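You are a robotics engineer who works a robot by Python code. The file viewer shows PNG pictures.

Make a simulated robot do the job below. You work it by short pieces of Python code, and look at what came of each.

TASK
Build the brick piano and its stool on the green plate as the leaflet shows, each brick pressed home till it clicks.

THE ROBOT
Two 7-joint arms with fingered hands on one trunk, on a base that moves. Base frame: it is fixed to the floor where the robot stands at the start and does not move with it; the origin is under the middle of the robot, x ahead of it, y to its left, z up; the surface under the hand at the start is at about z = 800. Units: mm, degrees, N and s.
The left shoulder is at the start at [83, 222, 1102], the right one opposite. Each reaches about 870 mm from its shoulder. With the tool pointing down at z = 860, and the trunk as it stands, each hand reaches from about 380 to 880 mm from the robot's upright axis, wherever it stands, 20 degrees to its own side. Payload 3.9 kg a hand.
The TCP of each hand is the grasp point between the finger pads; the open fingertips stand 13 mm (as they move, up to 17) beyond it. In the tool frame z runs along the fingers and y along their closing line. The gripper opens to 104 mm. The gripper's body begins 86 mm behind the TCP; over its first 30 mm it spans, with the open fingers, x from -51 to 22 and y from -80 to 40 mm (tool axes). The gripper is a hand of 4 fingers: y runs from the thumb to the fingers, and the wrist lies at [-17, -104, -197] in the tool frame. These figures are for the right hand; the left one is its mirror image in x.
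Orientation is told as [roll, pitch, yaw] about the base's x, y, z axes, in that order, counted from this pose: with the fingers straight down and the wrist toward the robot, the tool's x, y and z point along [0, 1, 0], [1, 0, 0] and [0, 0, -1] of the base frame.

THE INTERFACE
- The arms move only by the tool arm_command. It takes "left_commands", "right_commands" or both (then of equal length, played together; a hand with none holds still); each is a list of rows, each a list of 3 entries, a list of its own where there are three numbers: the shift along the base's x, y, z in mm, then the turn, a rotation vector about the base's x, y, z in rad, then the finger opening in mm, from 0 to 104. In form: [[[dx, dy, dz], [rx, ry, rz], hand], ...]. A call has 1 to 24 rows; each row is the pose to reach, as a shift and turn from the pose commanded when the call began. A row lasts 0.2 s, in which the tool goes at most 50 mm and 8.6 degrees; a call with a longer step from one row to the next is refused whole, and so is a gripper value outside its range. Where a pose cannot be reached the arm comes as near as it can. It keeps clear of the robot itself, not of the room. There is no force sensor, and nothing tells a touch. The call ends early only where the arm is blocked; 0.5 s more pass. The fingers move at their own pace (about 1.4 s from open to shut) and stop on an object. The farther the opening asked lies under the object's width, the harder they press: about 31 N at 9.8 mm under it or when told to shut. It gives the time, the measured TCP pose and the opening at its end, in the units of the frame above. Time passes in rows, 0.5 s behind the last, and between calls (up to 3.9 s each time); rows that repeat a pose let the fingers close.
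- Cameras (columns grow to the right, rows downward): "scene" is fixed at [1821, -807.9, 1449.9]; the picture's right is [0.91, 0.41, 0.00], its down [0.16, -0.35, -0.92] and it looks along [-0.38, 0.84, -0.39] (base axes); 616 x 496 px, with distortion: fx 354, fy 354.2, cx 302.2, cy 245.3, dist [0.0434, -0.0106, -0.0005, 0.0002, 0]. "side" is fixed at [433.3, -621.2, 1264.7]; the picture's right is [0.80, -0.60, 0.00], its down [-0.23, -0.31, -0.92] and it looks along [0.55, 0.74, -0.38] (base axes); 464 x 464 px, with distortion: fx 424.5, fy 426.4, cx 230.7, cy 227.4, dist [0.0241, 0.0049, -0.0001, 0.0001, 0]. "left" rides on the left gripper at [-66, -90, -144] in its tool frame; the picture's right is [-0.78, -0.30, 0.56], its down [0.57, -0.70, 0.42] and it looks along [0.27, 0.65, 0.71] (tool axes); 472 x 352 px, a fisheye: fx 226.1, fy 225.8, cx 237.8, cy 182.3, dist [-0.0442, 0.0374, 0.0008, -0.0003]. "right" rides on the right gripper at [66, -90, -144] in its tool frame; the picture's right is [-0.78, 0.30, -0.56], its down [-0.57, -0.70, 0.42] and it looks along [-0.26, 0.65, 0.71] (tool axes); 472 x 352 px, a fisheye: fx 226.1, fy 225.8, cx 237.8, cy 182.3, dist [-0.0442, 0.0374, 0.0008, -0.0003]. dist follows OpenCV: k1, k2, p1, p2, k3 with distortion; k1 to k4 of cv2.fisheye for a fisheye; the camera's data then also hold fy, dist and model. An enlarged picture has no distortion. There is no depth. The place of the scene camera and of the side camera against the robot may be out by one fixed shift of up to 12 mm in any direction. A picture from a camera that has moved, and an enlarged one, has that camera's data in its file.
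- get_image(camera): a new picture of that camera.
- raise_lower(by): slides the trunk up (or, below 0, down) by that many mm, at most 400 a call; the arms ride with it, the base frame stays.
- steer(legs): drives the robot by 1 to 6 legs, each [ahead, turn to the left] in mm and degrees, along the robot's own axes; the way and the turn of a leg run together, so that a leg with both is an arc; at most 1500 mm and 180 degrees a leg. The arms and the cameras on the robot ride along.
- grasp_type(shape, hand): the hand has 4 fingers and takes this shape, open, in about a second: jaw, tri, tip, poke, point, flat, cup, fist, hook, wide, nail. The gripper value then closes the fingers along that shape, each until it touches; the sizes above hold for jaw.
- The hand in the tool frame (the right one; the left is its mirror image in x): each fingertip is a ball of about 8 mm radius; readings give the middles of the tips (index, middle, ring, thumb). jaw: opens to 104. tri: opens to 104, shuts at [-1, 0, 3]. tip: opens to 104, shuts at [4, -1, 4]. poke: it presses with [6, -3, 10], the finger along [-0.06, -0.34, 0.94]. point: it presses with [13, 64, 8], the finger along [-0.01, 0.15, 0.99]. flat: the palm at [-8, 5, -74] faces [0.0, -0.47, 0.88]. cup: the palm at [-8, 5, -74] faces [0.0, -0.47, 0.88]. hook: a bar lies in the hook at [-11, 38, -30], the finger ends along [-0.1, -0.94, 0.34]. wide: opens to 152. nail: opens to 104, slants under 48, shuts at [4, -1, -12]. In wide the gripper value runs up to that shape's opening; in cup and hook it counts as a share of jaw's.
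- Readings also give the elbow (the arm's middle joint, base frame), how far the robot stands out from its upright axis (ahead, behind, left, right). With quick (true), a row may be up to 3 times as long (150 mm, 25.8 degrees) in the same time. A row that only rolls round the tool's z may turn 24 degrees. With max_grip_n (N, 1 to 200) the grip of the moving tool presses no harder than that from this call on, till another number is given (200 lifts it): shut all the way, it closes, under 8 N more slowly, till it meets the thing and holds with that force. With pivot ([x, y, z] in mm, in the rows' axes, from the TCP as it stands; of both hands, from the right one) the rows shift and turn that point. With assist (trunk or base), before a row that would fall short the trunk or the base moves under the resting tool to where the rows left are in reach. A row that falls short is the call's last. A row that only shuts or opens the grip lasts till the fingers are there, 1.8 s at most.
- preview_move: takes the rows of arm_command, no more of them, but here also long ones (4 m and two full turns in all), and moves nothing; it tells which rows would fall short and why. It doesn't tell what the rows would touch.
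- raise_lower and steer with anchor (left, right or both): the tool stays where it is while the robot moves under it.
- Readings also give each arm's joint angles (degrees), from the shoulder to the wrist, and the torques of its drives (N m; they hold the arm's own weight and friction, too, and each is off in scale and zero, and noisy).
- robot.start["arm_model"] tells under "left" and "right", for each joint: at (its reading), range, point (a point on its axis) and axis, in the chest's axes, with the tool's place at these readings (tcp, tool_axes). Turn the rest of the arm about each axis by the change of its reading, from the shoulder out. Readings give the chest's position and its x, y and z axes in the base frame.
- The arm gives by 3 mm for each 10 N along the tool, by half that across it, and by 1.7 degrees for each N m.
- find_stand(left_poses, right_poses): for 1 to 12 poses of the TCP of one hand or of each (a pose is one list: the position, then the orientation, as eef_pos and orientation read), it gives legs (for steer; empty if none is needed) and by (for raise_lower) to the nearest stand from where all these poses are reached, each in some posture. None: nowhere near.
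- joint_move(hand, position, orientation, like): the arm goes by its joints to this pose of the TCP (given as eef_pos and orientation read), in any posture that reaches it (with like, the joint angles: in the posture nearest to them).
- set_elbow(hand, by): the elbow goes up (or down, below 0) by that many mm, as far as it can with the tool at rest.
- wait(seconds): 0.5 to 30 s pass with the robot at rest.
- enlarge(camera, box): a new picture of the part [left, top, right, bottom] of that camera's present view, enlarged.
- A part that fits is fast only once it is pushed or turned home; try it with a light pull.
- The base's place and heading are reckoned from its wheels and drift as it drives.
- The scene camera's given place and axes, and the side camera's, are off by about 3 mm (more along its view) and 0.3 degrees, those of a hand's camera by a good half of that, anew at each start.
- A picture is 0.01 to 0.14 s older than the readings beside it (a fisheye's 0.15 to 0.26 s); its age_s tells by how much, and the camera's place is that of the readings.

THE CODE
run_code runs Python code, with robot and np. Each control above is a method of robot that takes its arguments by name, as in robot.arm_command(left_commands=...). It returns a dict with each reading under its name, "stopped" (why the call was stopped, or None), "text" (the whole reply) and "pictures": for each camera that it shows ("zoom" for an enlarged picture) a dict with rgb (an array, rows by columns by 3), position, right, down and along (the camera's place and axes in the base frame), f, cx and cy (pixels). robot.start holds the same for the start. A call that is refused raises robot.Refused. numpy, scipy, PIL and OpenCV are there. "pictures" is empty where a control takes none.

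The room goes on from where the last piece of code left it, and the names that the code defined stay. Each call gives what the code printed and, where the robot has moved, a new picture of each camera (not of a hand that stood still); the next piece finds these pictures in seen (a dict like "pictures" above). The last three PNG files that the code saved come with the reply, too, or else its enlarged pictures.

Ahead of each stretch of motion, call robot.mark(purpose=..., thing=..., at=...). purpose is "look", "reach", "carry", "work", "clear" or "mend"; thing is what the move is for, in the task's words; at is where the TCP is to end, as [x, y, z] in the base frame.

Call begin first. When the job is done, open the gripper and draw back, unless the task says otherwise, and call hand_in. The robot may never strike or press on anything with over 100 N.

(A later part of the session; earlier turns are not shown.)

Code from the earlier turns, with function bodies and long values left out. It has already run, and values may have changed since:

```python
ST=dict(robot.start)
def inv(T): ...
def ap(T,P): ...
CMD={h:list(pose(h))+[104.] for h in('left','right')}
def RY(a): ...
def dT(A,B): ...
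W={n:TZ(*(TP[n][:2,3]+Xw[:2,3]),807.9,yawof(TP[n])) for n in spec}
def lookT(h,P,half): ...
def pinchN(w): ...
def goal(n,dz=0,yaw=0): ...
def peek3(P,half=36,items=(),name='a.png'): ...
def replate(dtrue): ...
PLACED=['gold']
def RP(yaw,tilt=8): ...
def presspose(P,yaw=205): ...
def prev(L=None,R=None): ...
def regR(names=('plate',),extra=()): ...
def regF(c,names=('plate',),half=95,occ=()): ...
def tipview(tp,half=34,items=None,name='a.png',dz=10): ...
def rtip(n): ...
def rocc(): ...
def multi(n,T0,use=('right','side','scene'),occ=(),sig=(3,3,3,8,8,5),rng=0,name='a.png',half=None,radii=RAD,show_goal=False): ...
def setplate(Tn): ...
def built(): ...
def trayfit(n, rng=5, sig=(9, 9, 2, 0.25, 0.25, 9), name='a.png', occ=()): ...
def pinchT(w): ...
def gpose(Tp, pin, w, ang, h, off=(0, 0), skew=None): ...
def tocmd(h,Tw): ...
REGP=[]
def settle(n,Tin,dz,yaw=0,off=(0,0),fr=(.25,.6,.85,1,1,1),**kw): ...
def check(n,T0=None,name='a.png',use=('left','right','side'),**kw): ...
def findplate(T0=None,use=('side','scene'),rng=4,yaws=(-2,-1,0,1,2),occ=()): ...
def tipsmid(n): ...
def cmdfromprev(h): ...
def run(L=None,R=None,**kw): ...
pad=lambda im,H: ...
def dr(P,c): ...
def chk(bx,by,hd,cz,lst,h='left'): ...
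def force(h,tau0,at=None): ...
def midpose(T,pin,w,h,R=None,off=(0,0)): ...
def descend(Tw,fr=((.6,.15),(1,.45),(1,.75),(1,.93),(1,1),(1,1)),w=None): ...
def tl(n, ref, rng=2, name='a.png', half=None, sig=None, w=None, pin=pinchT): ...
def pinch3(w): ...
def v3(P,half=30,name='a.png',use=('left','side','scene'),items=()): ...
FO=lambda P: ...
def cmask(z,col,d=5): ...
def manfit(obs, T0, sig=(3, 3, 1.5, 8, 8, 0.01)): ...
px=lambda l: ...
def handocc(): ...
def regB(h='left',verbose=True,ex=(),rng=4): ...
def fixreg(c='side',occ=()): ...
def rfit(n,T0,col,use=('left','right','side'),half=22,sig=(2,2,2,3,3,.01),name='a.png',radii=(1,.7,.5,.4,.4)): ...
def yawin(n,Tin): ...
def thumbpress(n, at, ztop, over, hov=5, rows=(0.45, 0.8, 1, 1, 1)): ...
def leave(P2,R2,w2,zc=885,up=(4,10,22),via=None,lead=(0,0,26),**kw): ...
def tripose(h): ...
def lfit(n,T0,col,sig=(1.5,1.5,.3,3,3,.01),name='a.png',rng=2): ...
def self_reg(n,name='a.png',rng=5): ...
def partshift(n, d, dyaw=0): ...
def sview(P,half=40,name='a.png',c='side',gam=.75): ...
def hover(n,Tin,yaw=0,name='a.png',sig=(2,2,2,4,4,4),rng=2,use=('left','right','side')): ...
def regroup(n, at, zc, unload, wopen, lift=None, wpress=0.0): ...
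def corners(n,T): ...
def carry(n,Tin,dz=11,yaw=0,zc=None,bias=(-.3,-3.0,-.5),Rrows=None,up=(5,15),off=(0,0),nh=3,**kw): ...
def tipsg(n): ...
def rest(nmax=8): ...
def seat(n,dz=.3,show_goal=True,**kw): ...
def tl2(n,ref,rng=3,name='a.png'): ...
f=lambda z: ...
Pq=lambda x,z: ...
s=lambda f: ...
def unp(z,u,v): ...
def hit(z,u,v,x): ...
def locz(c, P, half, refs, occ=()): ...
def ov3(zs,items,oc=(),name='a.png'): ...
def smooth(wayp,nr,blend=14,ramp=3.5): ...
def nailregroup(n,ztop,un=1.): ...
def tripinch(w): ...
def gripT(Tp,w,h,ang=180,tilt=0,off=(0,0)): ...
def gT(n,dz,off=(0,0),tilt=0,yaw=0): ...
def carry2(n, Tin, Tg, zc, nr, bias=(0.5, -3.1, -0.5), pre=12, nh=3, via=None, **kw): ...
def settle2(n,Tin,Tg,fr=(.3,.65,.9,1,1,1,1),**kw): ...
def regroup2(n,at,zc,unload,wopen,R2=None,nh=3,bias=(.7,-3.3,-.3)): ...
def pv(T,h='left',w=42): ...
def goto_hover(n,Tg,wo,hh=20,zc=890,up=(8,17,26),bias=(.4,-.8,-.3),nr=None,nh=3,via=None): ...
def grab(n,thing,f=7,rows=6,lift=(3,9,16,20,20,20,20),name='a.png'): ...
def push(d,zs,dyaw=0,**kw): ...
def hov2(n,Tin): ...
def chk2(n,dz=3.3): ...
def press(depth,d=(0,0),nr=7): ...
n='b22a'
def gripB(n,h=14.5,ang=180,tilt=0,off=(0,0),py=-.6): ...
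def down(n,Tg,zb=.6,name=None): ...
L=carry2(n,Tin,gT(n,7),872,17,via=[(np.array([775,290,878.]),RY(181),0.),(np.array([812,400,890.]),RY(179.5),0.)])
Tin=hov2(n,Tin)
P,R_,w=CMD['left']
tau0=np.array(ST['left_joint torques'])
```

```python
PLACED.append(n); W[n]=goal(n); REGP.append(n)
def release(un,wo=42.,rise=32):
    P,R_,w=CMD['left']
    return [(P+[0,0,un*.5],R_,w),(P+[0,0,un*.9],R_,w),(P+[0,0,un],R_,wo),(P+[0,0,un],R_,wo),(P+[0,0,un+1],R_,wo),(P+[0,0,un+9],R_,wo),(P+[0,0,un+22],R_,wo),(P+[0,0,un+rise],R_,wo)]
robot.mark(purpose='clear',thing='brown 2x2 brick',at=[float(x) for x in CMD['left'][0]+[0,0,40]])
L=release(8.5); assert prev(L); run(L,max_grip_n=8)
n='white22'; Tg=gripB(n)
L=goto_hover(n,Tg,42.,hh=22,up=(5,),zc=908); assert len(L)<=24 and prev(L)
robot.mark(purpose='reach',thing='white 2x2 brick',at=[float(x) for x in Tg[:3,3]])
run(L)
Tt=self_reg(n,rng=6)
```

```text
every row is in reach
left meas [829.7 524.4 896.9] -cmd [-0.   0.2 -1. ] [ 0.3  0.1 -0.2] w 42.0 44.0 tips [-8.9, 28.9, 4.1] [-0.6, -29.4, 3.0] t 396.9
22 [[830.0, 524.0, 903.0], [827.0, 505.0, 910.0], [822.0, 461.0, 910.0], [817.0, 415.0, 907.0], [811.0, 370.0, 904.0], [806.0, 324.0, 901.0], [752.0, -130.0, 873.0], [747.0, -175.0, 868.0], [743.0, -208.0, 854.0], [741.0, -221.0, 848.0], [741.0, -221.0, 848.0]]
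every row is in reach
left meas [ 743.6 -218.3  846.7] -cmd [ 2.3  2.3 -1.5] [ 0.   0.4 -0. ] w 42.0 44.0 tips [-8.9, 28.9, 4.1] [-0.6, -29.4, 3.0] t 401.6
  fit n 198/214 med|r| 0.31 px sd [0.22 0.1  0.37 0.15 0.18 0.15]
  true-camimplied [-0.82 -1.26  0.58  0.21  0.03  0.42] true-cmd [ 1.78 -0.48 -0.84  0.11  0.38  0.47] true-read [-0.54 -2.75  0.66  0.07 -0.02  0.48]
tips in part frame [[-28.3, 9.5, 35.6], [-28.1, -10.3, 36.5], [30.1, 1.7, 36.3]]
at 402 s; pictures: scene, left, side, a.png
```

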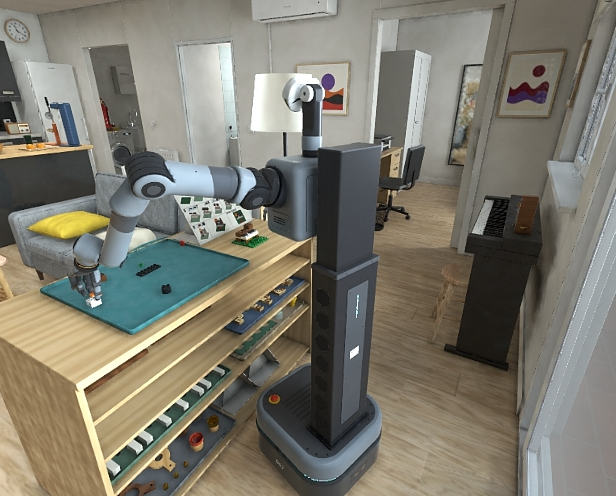

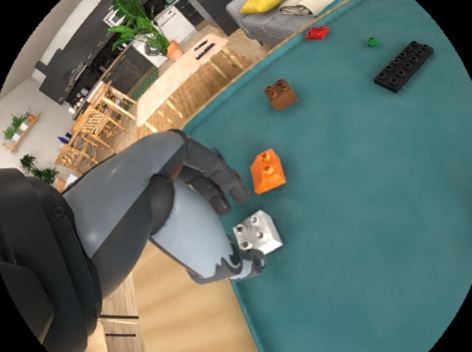

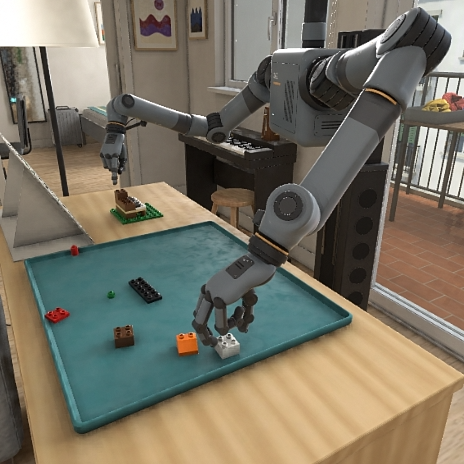

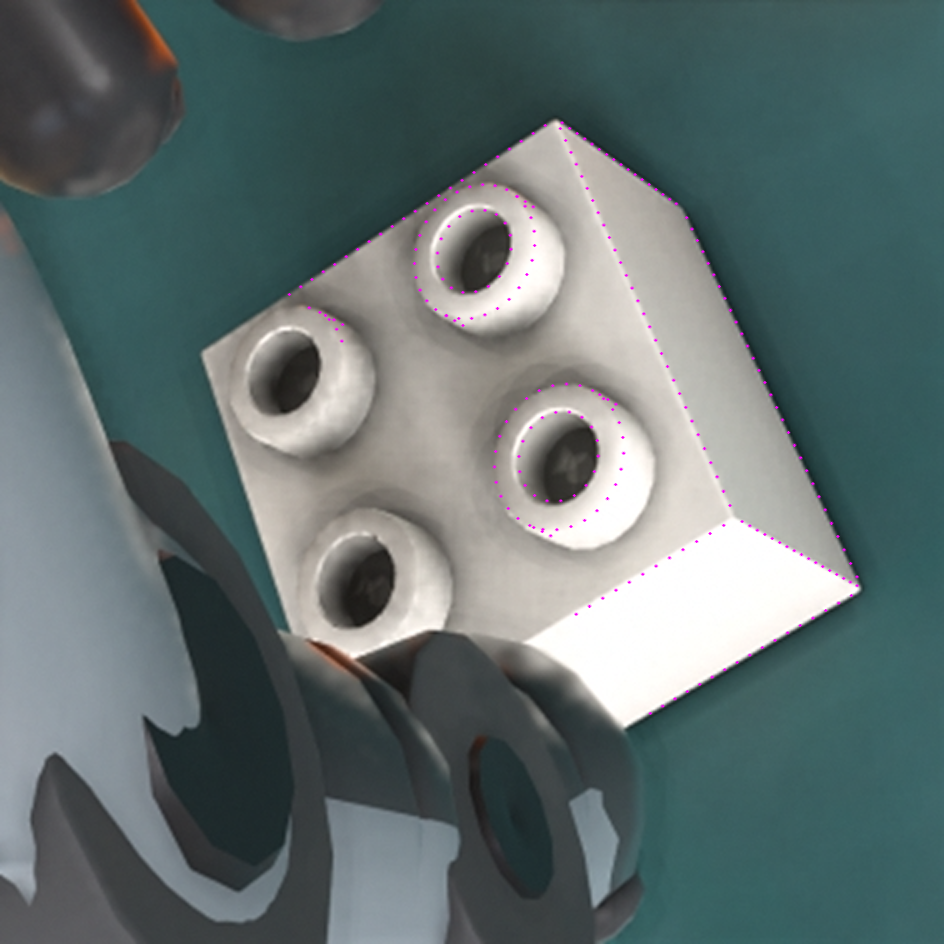

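```python
zO=lookT('left',W['orange'][:3,3]+[0,0,10],32)
Tg=gripB(n,h=15,off=(.3,.4))
Tt=down(n,Tg,0.)
tp=ap(inv(W[n])@Tt,np.array(ST['left_fingertips'])[[0,1,3]]); assert abs(tp[:,2].mean()-15)<2 and abs(tp[2,1])<2.5 and abs(tp[:2,0].mean()+tp[2,0])<5
Tin=grab(n,'white 2x2 brick',f=8,rows=4)
L=carry2(n,Tin,gT(n,7,(0,-3.5)),872,21); prev(L)
```

```text
step [ -1.   0. -21.]
every row is in reach
left meas [ 742.5 -218.9  826. ] -cmd [ 2.3  1.6 -1.2] [-0.1  0.2 -0. ] w 42.0 44.0 tips [-8.9, 28.9, 4.1] [-0.6, -29.4, 3.0] t 403.1
  fit n 169/181 med|r| 0.31 px sd [0.25 0.11 0.36 0.16 0.18 0.16]
  true-camimplied [-0.95 -1.6  -0.55  0.25  0.04 -0.1 ] true-cmd [ 1.58 -0.37 -1.04  0.16  0.16 -0.04] true-read [-0.68 -1.99  0.2   0.27 -0.04  0.01]
tips in part frame [[-29.3, 10.1, 14.1], [-29.5, -9.8, 15.1], [28.9, 1.2, 15.4]]
left meas [ 742.3 -219.   825.8] -cmd [ 2.1  1.5 -1.4] [-0.1  0.2 -0. ] w 0.0 27.8 tips [-9.2, 21.0, 3.6] [1.0, -23.1, 2.3] t 405.0
left meas [ 742.8 -218.7  844.4] -cmd [ 2.6  1.8 -2.8] [-0.2  0.5  0.2] w 0.0 27.7 tips [-9.2, 21.0, 3.6] [1.0, -23.1, 2.3] t 406.5
[[-9.2, 21.0, 3.6], [11.8, 20.5, 4.2], [29.8, -4.7, -63.7], [1.0, -23.1, 2.3]]
  fit n 168/173 med|r| 0.29 px sd [0.28 0.11 0.38 0.21 0.28 0.17]
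white22 [ 742.22 -221.48  827.28   -0.36   -0.82   -5.47] slip in tool axes [-0.24  0.23 -0.98  1.13  0.25 -0.42] tips [[-20.8, 10.1, 14.1], [23.1, -0.8, 14.6]]
21 [[807.0, 318.0, 887.0], [812.0, 358.0, 889.0], [817.0, 397.0, 889.0], [822.0, 437.0, 889.0], [826.0, 472.0, 889.0], [828.0, 489.0, 883.0], [828.0, 490.0, 877.0]] max step 39.7 0.3
every row is in reach
at 407 s; pictures: scene, left, side, a.png
```

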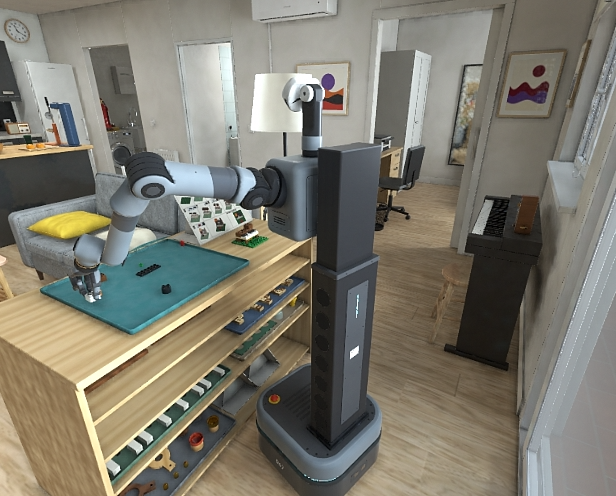

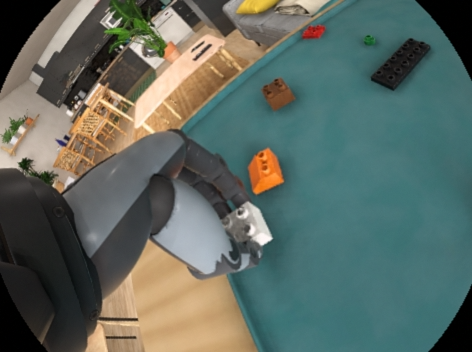

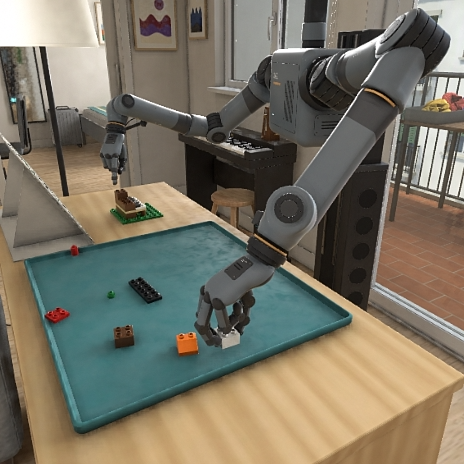

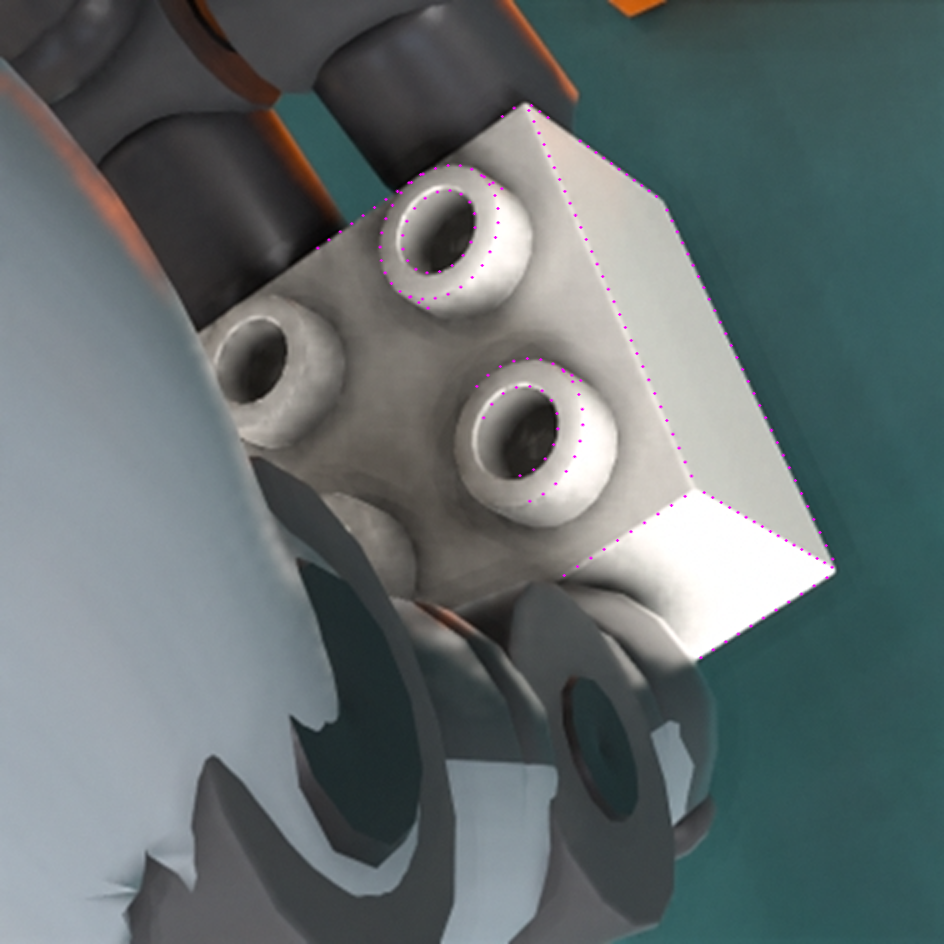

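```python
run(L)
Tin=hov2(n,Tin)
```

```text
left meas [829.7 492.1 876.6] -cmd [1.6 2.2 0. ] [ 0.   0.1 -0. ] w 0.0 27.9 tips [-9.2, 21.0, 3.6] [1.0, -23.1, 2.3] t 411.4
  fit n 7008/7355 med|r| 0.58 px sd [0.03 0.04 0.01 0.01 0.01 0.03]
plate [860.62 489.02 800.59   0.01  -0.03  -1.19] moved [ 0.01 -0.02  0.01 -0.    0.   -0.01]
  fit n 11061/12351 med|r| 0.36 px sd [0.01 0.01 0.05 0.02 0.03 0.01]
  true-camimplied [ 0.38 -3.97 -0.14  0.19  0.07  0.06] true-cmd [ 1.8  -1.71  0.5   0.08  0.18 -0.01] true-read [ 0.18 -3.94  0.48  0.06  0.09  0.02]
  fit n 150/153 med|r| 0.40 px sd [0.27 0.16 0.38 0.31 0.28 0.19]
white22 [829.99 487.62 859.78  -0.12  -0.38  -1.3 ] slip in tool axes [-0.03 -0.1  -0.03  0.06  0.15 -0.06] tips [[-20.9, 10.1, 14.1], [23.0, -0.9, 14.6]]
left only [ 1.44 -2.02  8.01 -0.13 -0.35 -0.1 ]
  fit n 681/721 med|r| 0.66 px sd [0.06 0.06 0.03 0.14 0.14 0.12]
white22 in goal frame [ 1.57 -1.97  8.33 -0.2  -0.22 -0.01]
{'front-right': 8.33, 'front-left': 8.44, 'back-right': 8.21, 'back-left': 8.32}
at 411 s; pictures: scene, left, side, a.png
```

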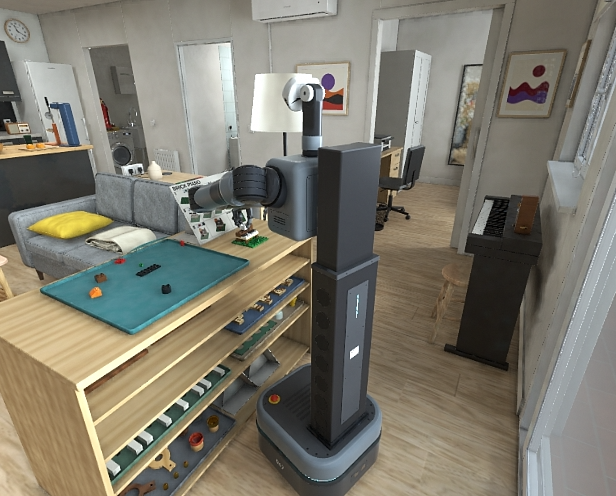

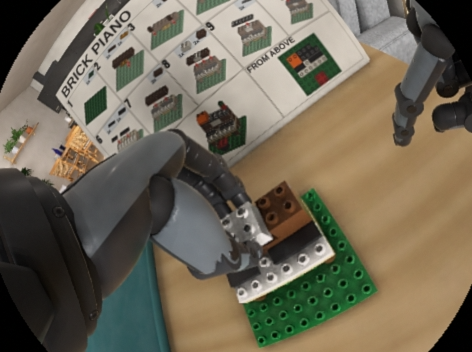

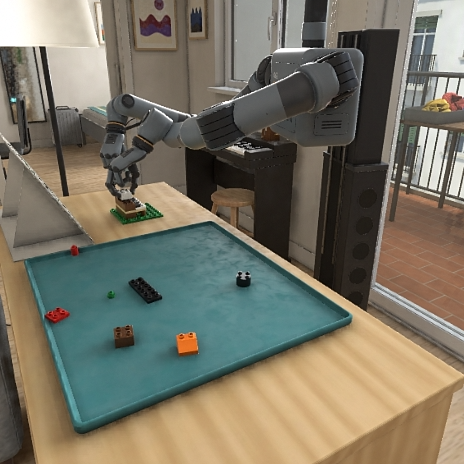

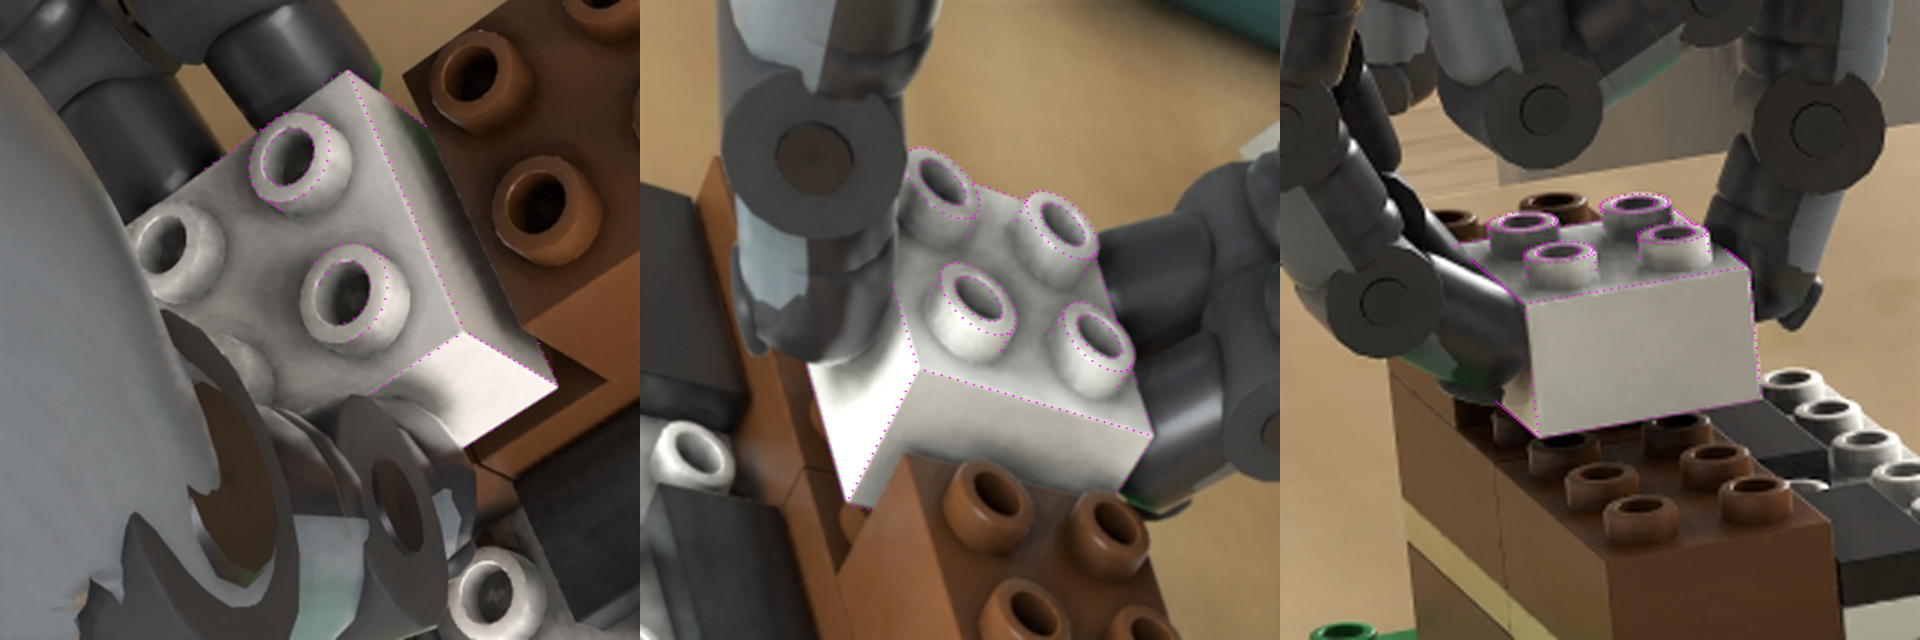

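```python
P,R_,w=CMD['left']; d=np.array([-1.1,2.0,-2.7])
run([(P+d*f,R_,w) for f in (.5,.85,1,1,1,1)])
Tin=hov2(n,Tin)
```

```text
left meas [829.3 492.9 872.5] -cmd [ 2.3  1.  -1.4] [ 0.   0.1 -0. ] w 0.0 28.1 tips [-9.2, 21.0, 3.6] [1.0, -23.1, 2.3] t 412.7
  fit n 6905/7213 med|r| 0.57 px sd [0.03 0.04 0.01 0.01 0.01 0.03]
plate [860.62 488.99 800.6    0.01  -0.03  -1.2 ] moved [-0.   -0.03  0.01 -0.    0.   -0.01]
  fit n 10792/12138 med|r| 0.36 px sd [0.01 0.01 0.05 0.02 0.03 0.01]
  true-camimplied [ 0.11 -3.97 -0.29  0.16  0.02  0.15] true-cmd [ 2.34 -3.06 -0.95  0.12  0.17  0.01] true-read [ 0.03 -4.09  0.44  0.1   0.08  0.04]
  fit n 140/147 med|r| 0.36 px sd [0.27 0.19 0.38 0.38 0.29 0.22]
white22 [829.44 488.26 855.67  -0.18  -0.26  -1.3 ] slip in tool axes [0.08 0.13 0.29 0.01 0.03 0.12] tips [[-20.9, 10.1, 14.1], [23.0, -0.9, 14.6]]
left only [ 0.87 -1.38  3.88 -0.19 -0.23 -0.1 ]
  fit n 664/710 med|r| 0.64 px sd [0.06 0.07 0.03 0.15 0.14 0.12]
white22 in goal frame [ 1.   -1.33  4.24 -0.33 -0.15 -0.02]
{'front-right': 4.19, 'front-left': 4.38, 'back-right': 4.11, 'back-left': 4.3}
at 413 s; pictures: scene, left, side, a.png
```

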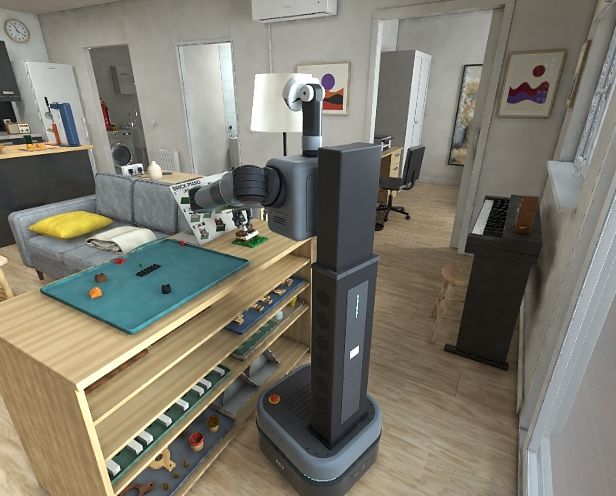

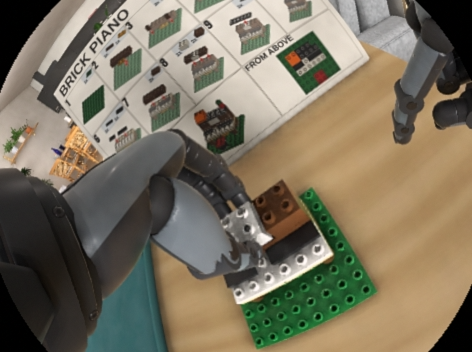

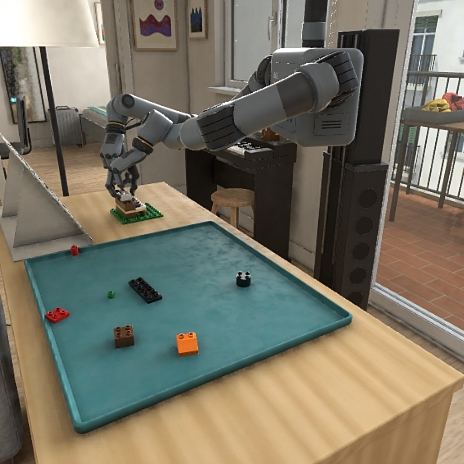

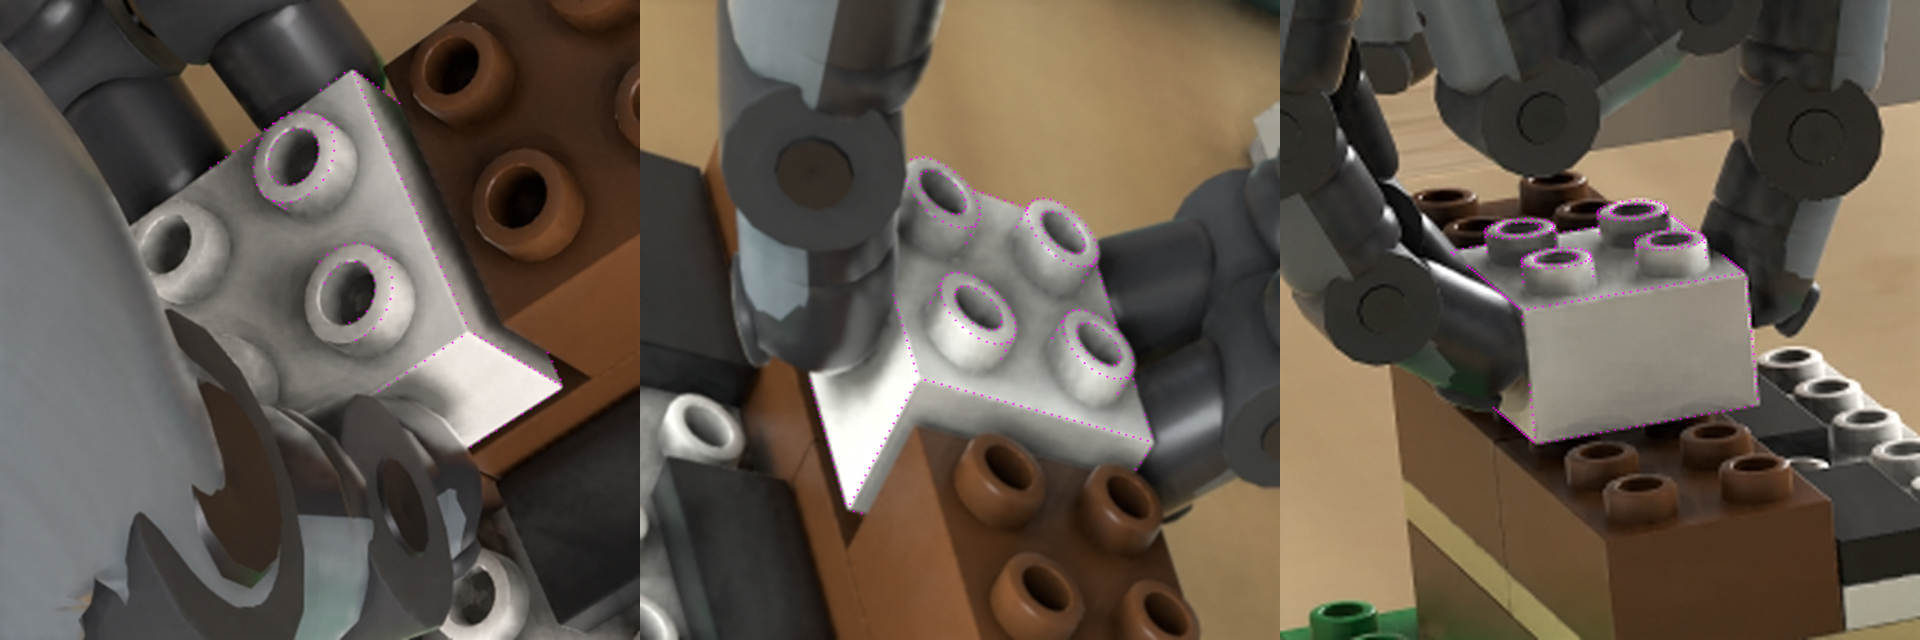

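```python
push((-.85,1.2),(-.3,-.2,.8,2,3.2))
Tin=hov2(n,Tin)
```

```text
left meas [828.1 494.9 871.4] -cmd [2.  1.8 0.7] [ 0.1  0.2 -0.2] w 0.0 26.8 tips [-9.1, 20.8, 4.1] [-0.4, -22.3, 3.1] t 414.4
[-1.   2.8  1.2] [[-9.1, 20.8, 4.1], [10.8, 20.7, 2.5], [30.0, -4.6, -64.7], [-0.4, -22.3, 3.1]]
  fit n 6908/7220 med|r| 0.56 px sd [0.02 0.04 0.01 0.01 0.01 0.03]
plate [860.9  489.05 800.61   0.01  -0.03  -1.18] moved [ 0.29  0.06  0.01  0.   -0.    0.03]
  fit n 10659/11957 med|r| 0.34 px sd [0.01 0.01 0.05 0.02 0.03 0.01]
  true-camimplied [-0.29 -3.52 -1.8   0.15  0.02  0.06] true-cmd [ 2.22 -2.71  0.86  0.19  0.18  0.06] true-read [ 0.25 -4.54  0.14  0.07 -0.    0.29]
  fit n 120/125 med|r| 0.32 px sd [0.3  0.24 0.4  0.48 0.3  0.25]
white22 [828.59 489.53 854.53  -0.77  -0.48  -1.31] slip in tool axes [ 0.34 -0.01  0.1   0.33  0.52  0.14] tips [[-20.8, 10.1, 13.5], [22.1, 0.7, 13.5]]
left only [-0.29 -0.17  2.74 -0.78 -0.45 -0.13]
  fit n 609/665 med|r| 0.72 px sd [0.06 0.07 0.03 0.16 0.16 0.13]
white22 in goal frame [-0.12 -0.16  3.27 -1.15 -0.15  0.04]
{'front-right': 2.99, 'front-left': 3.63, 'back-right': 2.9, 'back-left': 3.55}
at 414 s; pictures: scene, side, a.png
```

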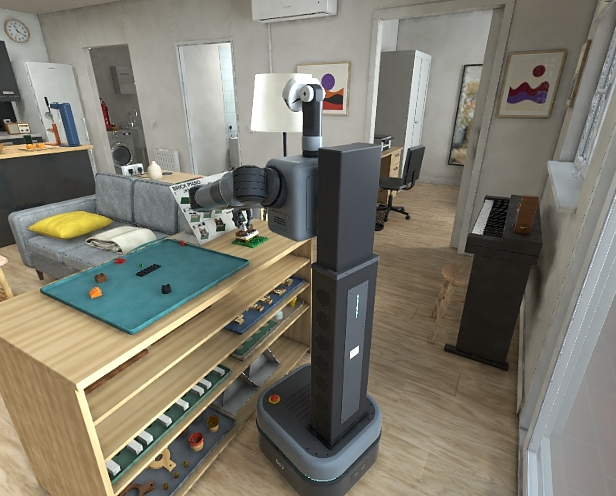

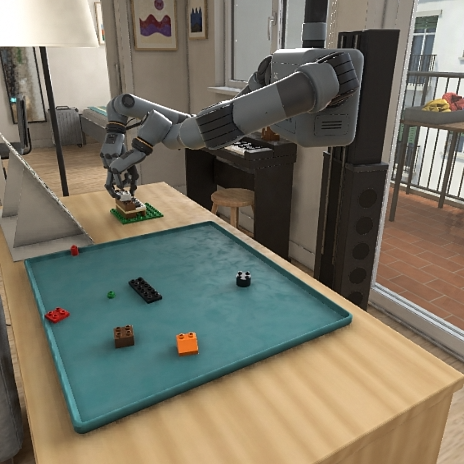

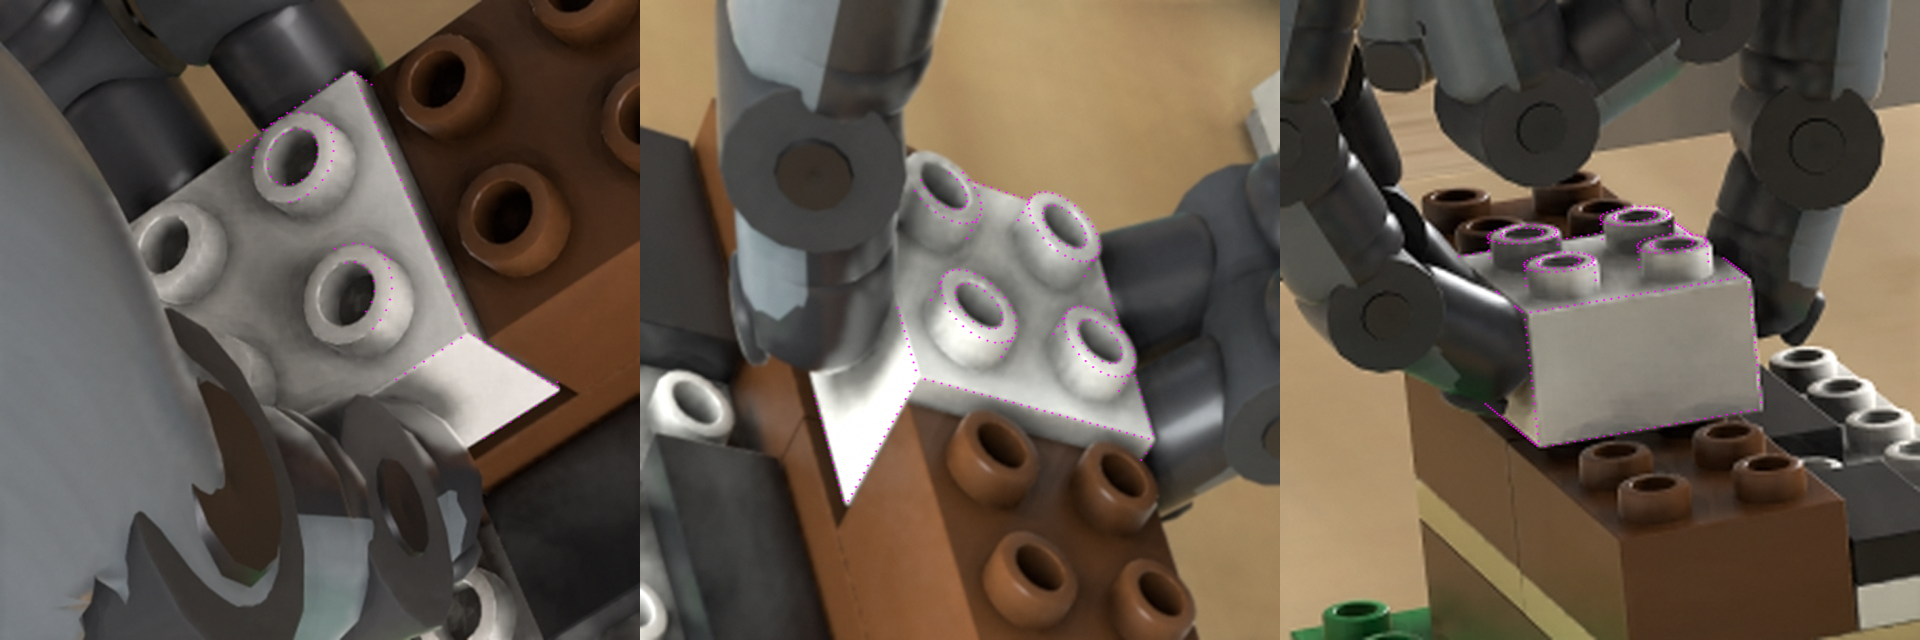

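```python
def gpress(n,thing,depth=13,d=(0,0),f=24):
    P,R_,w=CMD['left']; tau0=np.array(ST['left_joint torques'])
    robot.mark(purpose='work',thing=thing,at=[float(x) for x in P-[0,0,2]])
    run([(P+[d[0],d[1],-depth*z],R_,0.) for z in (0,.04,.2,.44,.68,.88,1,1,1,1)],max_grip_n=f); print(force('left',tau0),ST['left_fingertips'])
    return seat(n)
T=gpress(n,'white 2x2 brick',13,(0,-.4))
```

```text
left meas [828.1 494.  867.2] -cmd [2.  1.3 9.5] [0.2 0.5 0.1] w 0.0 25.2 tips [-9.1, 20.8, 4.1] [-0.3, -21.9, 1.7] t 416.5
[ 1.2 -2.4 14.2] [[-9.1, 20.8, 4.1], [10.8, 20.7, 2.5], [30.0, -4.6, -64.7], [-0.3, -21.9, 1.7]]
  fit n 6845/7185 med|r| 0.56 px sd [0.02 0.04 0.01 0.01 0.01 0.03]
plate [860.87 489.05 800.62   0.01  -0.03  -1.19] moved [-0.03  0.    0.01  0.   -0.   -0.01]
  fit n 10599/12025 med|r| 0.35 px sd [0.01 0.01 0.05 0.02 0.03 0.01]
  true-camimplied [ 0.41 -4.01 -0.91  0.09 -0.08  0.09] true-cmd [ 2.31 -2.37  9.33  0.48  0.47  0.05] true-read [ 0.35 -3.7  -0.19  0.24 -0.01 -0.02]
  fit n 602/649 med|r| 0.57 px sd [0.06 0.07 0.03 0.15 0.14 0.12]
white22 in goal frame [-0.06 -0.08 -0.01 -0.17  0.04  0.15]
  tips in goal frame [[-21.1, 10.1, 11.6], [21.5, 0.5, 13.2]]
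tips [[-21.1, 10.1, 11.6], [-21.3, -9.8, 12.9], [21.5, 0.5, 13.2]] mean [-7.   0.3 12.5]
{'front-right': -0.07, 'front-left': 0.02, 'back-right': -0.05, 'back-left': 0.05}
at 417 s; pictures: scene, left, side, a.png
```

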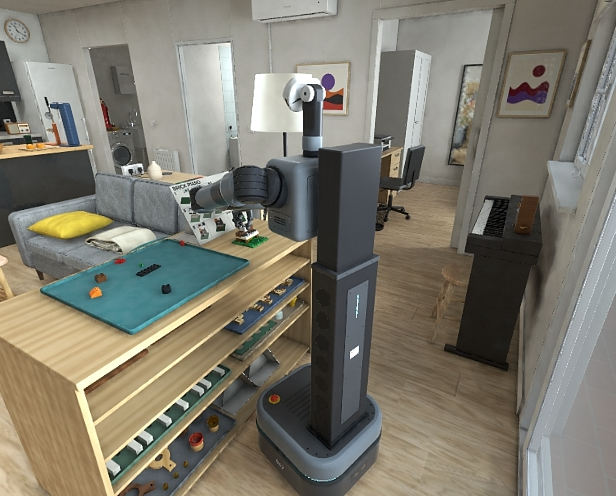

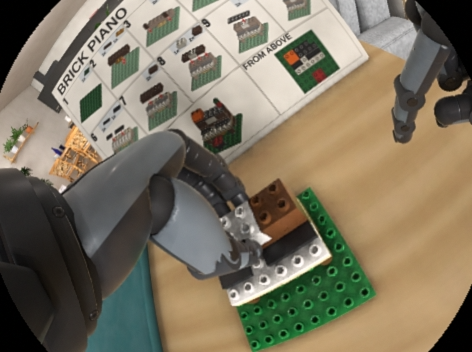

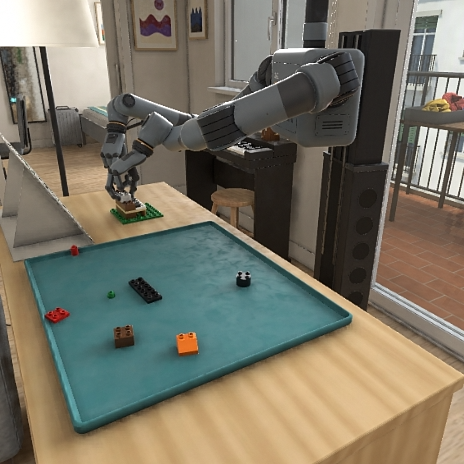

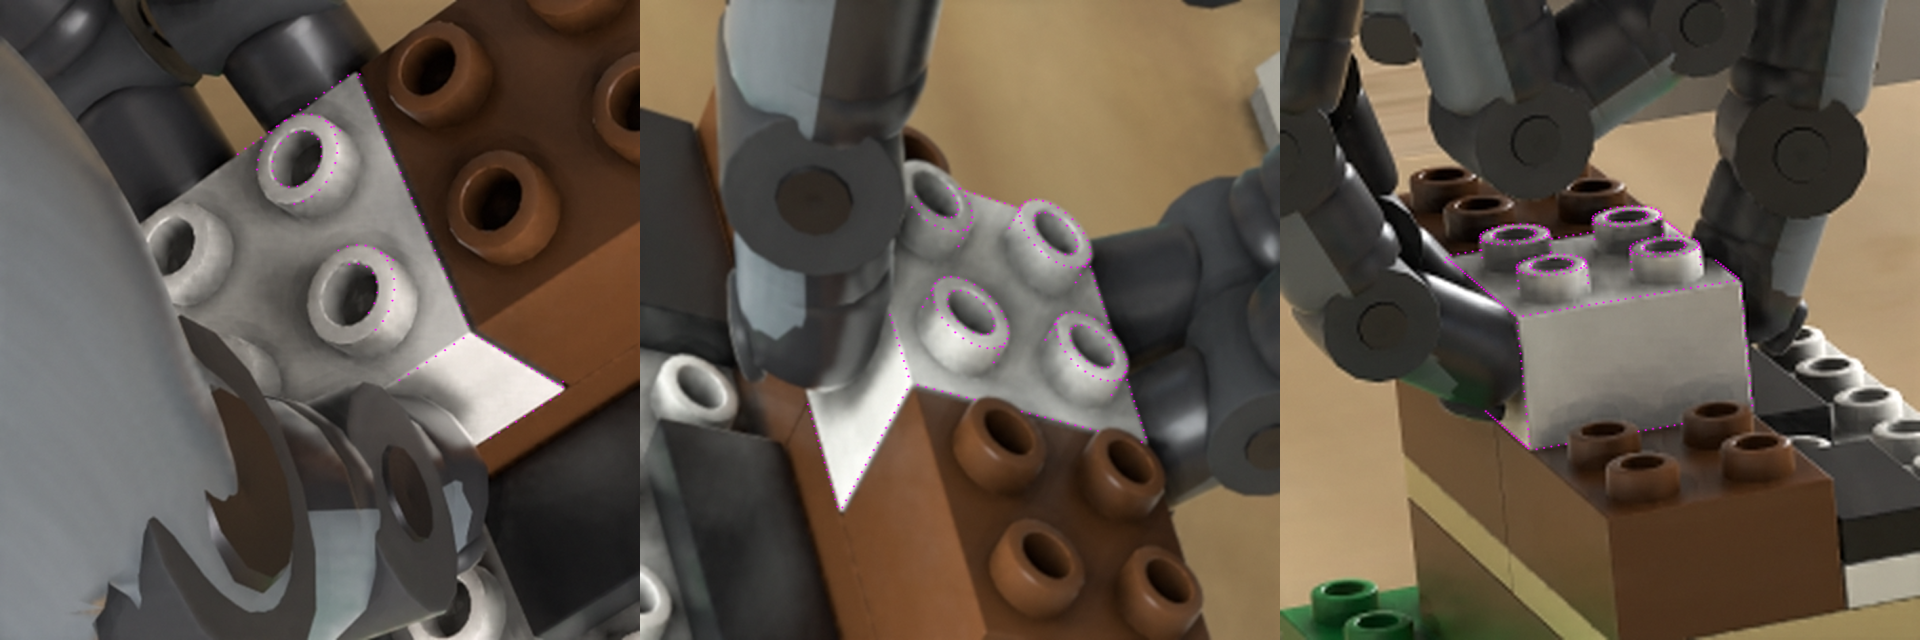

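```python
PLACED.append(n); W[n]=goal(n); REGP.append(n)
robot.mark(purpose='clear',thing='white 2x2 brick',at=[float(x) for x in CMD['left'][0]+[0,0,40]])
L=release(8.7); assert prev(L); run(L,max_grip_n=8)
n='b22b'; Tg=gripB(n,h=15)
L=goto_hover(n,Tg,42.,hh=22,up=(5,),zc=908); assert len(L)<=24 and prev(L)
robot.mark(purpose='reach',thing='second brown 2x2 brick',at=[float(x) for x in Tg[:3,3]])
run(L)
Tt=self_reg(n,rng=6)
```

```text
every row is in reach
left meas [827.9 494.3 896.4] -cmd [ 1.8  1.6 -2. ] [ 0.   0.2 -0.1] w 42.0 42.4 tips [-8.9, 29.5, 3.9] [-0.3, -29.5, 3.4] t 419.4
20 [[826.0, 493.0, 903.0], [820.0, 475.0, 910.0], [805.0, 435.0, 910.0], [789.0, 393.0, 907.0], [774.0, 352.0, 903.0], [759.0, 310.0, 900.0], [636.0, -21.0, 874.0], [621.0, -62.0, 868.0], [610.0, -93.0, 855.0], [606.0, -104.0, 849.0], [606.0, -104.0, 849.0]]
every row is in reach
left meas [ 607.4 -102.3  846.7] -cmd [ 1.3  1.5 -2. ] [ 0.1 -0.   0.2] w 42.0 42.4 tips [-8.9, 29.5, 3.9] [-0.3, -29.5, 3.4] t 423.5
  fit n 200/207 med|r| 0.40 px sd [0.23 0.07 0.37 0.16 0.17 0.16]
  true-camimplied [-0.5   0.    0.87 -0.05  0.09 -0.15] true-cmd [ 1.27  0.26 -0.87  0.01  0.09 -0.1 ] true-read [-0.07 -1.21  1.13 -0.09  0.11 -0.3 ]
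tips in part frame [[-29.5, 10.6, 36.1], [-28.2, -9.4, 36.8], [29.4, 1.9, 36.5]]
at 424 s; pictures: scene, left, side, a.png
```

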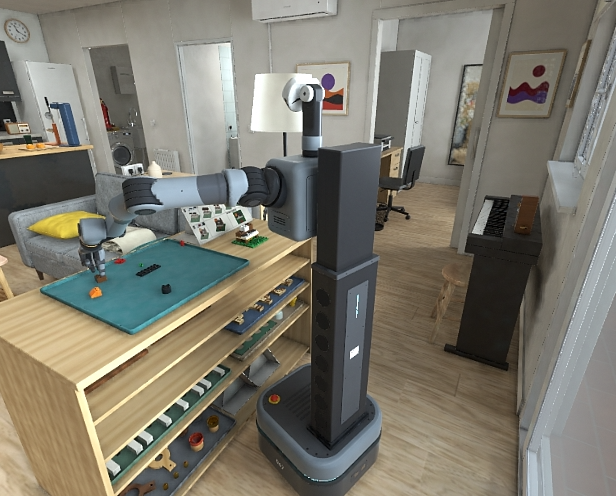

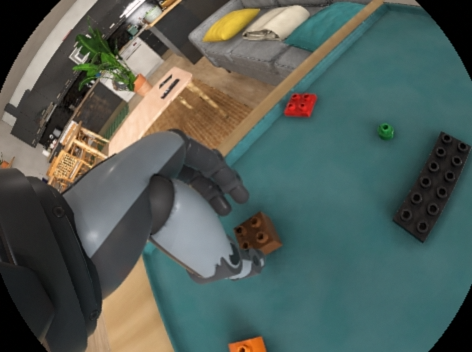

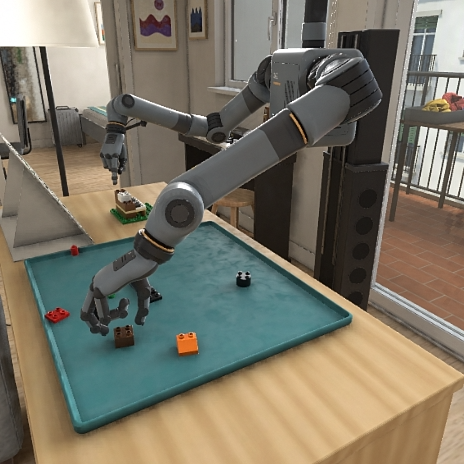

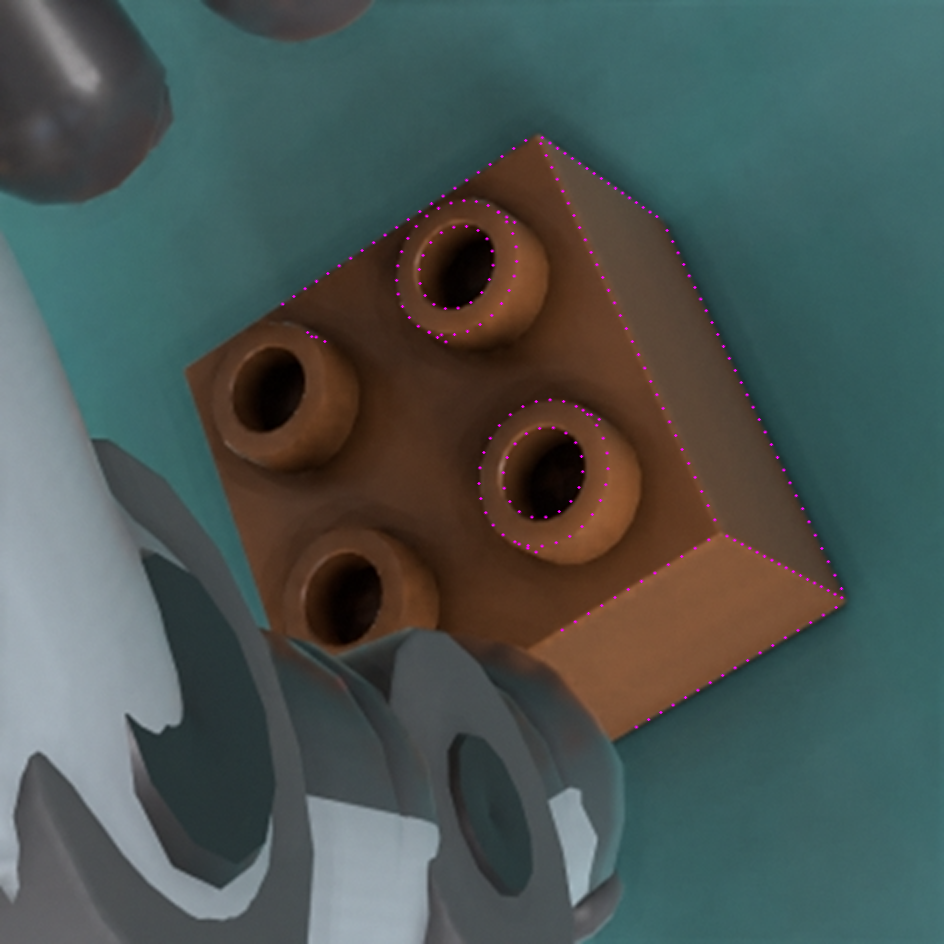

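```python
Tg=gripB(n,h=15,off=(.3,.3))
Tt=down(n,Tg,0.)
tp=ap(inv(W[n])@Tt,np.array(ST['left_fingertips'])[[0,1,3]]); assert abs(tp[:,2].mean()-15)<2 and abs(tp[2,1])<2.5 and abs(tp[:2,0].mean()+tp[2,0])<5
Tin0=inv(Tt)@W[n]
Tin=grab(n,'second brown 2x2 brick',f=8,rows=4)
assert np.abs(dT(Tin,Tin0)).max()<3
L=carry2(n,Tin,gT(n,7,(0,-3.2)),872,19,bias=(1.5,-2.7,-.3)); assert prev(L)
run(L)
Tin=hov2(n,Tin)
```

```text
step [ -0.5  -0.9 -21.4]
every row is in reach
left meas [ 606.7 -104.1  825.2] -cmd [ 1.1  0.5 -2.1] [0.1 0.1 0. ] w 42.0 42.4 tips [-8.9, 29.5, 3.9] [-0.3, -29.5, 3.4] t 425.0
  fit n 186/193 med|r| 0.50 px sd [0.28 0.07 0.38 0.16 0.18 0.17]
  true-camimplied [-2.5  -0.46 -1.08  0.    0.12 -0.09] true-cmd [ 0.43 -0.5  -0.91 -0.04  0.1  -0.17] true-read [-0.71 -1.02  1.16 -0.15  0.04 -0.17]
tips in part frame [[-30.4, 8.7, 14.5], [-29.0, -11.3, 15.3], [28.6, 0.0, 15.1]]
left meas [ 606.6 -104.1  825.3] -cmd [ 1.   0.5 -2. ] [0.1 0.1 0. ] w 0.0 28.8 tips [-9.5, 20.3, 4.1] [-0.5, -22.6, 2.7] t 426.7
left meas [ 607.2 -102.8  844.3] -cmd [ 1.6  1.8 -3. ] [0.1 0.1 0. ] w 0.0 28.1 tips [-9.5, 20.3, 4.1] [0.8, -23.7, 2.9] t 428.3
[[-9.5, 20.3, 4.1], [11.5, 20.5, 3.5], [30.6, -4.1, -63.6], [0.8, -23.7, 2.9]]
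  fit n 169/173 med|r| 0.40 px sd [0.3  0.08 0.41 0.21 0.27 0.18]
b22b [ 606.6  -104.09  826.94    0.98   -0.69  -17.12] slip in tool axes [ 0.54  0.73  0.06  0.7  -0.97  1.42] tips [[-20.5, 9.5, 14.5], [23.7, 0.3, 15.3]]
19 [[767.0, 305.0, 888.0], [780.0, 340.0, 890.0], [794.0, 376.0, 891.0], [808.0, 411.0, 891.0], [821.0, 442.0, 890.0], [826.0, 457.0, 884.0], [827.0, 458.0, 878.0]] max step 37.8 1.1
every row is in reach
left meas [826.8 459.1 876.3] -cmd [ 0.1  1.3 -1.3] [-0.1  0.2 -0.1] w 0.0 28.3 tips [-9.5, 20.3, 4.1] [-0.5, -22.9, 2.8] t 432.8
  fit n 6762/7150 med|r| 0.56 px sd [0.02 0.04 0.01 0.01 0.01 0.03]
plate [860.87 489.08 800.63   0.01  -0.03  -1.19] moved [ 0.    0.02  0.01  0.   -0.   -0.  ]
  fit n 12619/14006 med|r| 0.37 px sd [0.01 0.01 0.04 0.02 0.03 0.02]
  true-camimplied [ 0.21 -3.63 -0.67  0.15  0.16  0.1 ] true-cmd [ 1.17 -3.36 -2.56 -0.03  0.32  0.11] true-read [ 1.04 -4.66 -1.25  0.04  0.12  0.24]
  fit n 139/140 med|r| 0.30 px sd [0.27 0.17 0.39 0.3  0.29 0.18]
b22b [828.23 453.88 856.75  -1.38   0.26  -0.29] slip in tool axes [-0.   -0.51 -0.22 -0.06  1.44 -0.61] tips [[-20.9, 9.4, 14.5], [22.4, 0.9, 15.2]]
left only [ 0.12 -3.85  4.95 -1.39  0.29  0.9 ]
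  fit n 642/681 med|r| 0.60 px sd [0.06 0.07 0.03 0.15 0.14 0.12]
b22b in goal frame [ 0.38 -3.58  5.52 -0.96  0.45  1.04]
{'front-right': 5.13, 'front-left': 5.67, 'back-right': 5.38, 'back-left': 5.92}
at 433 s; pictures: scene, left, side, a.png
```

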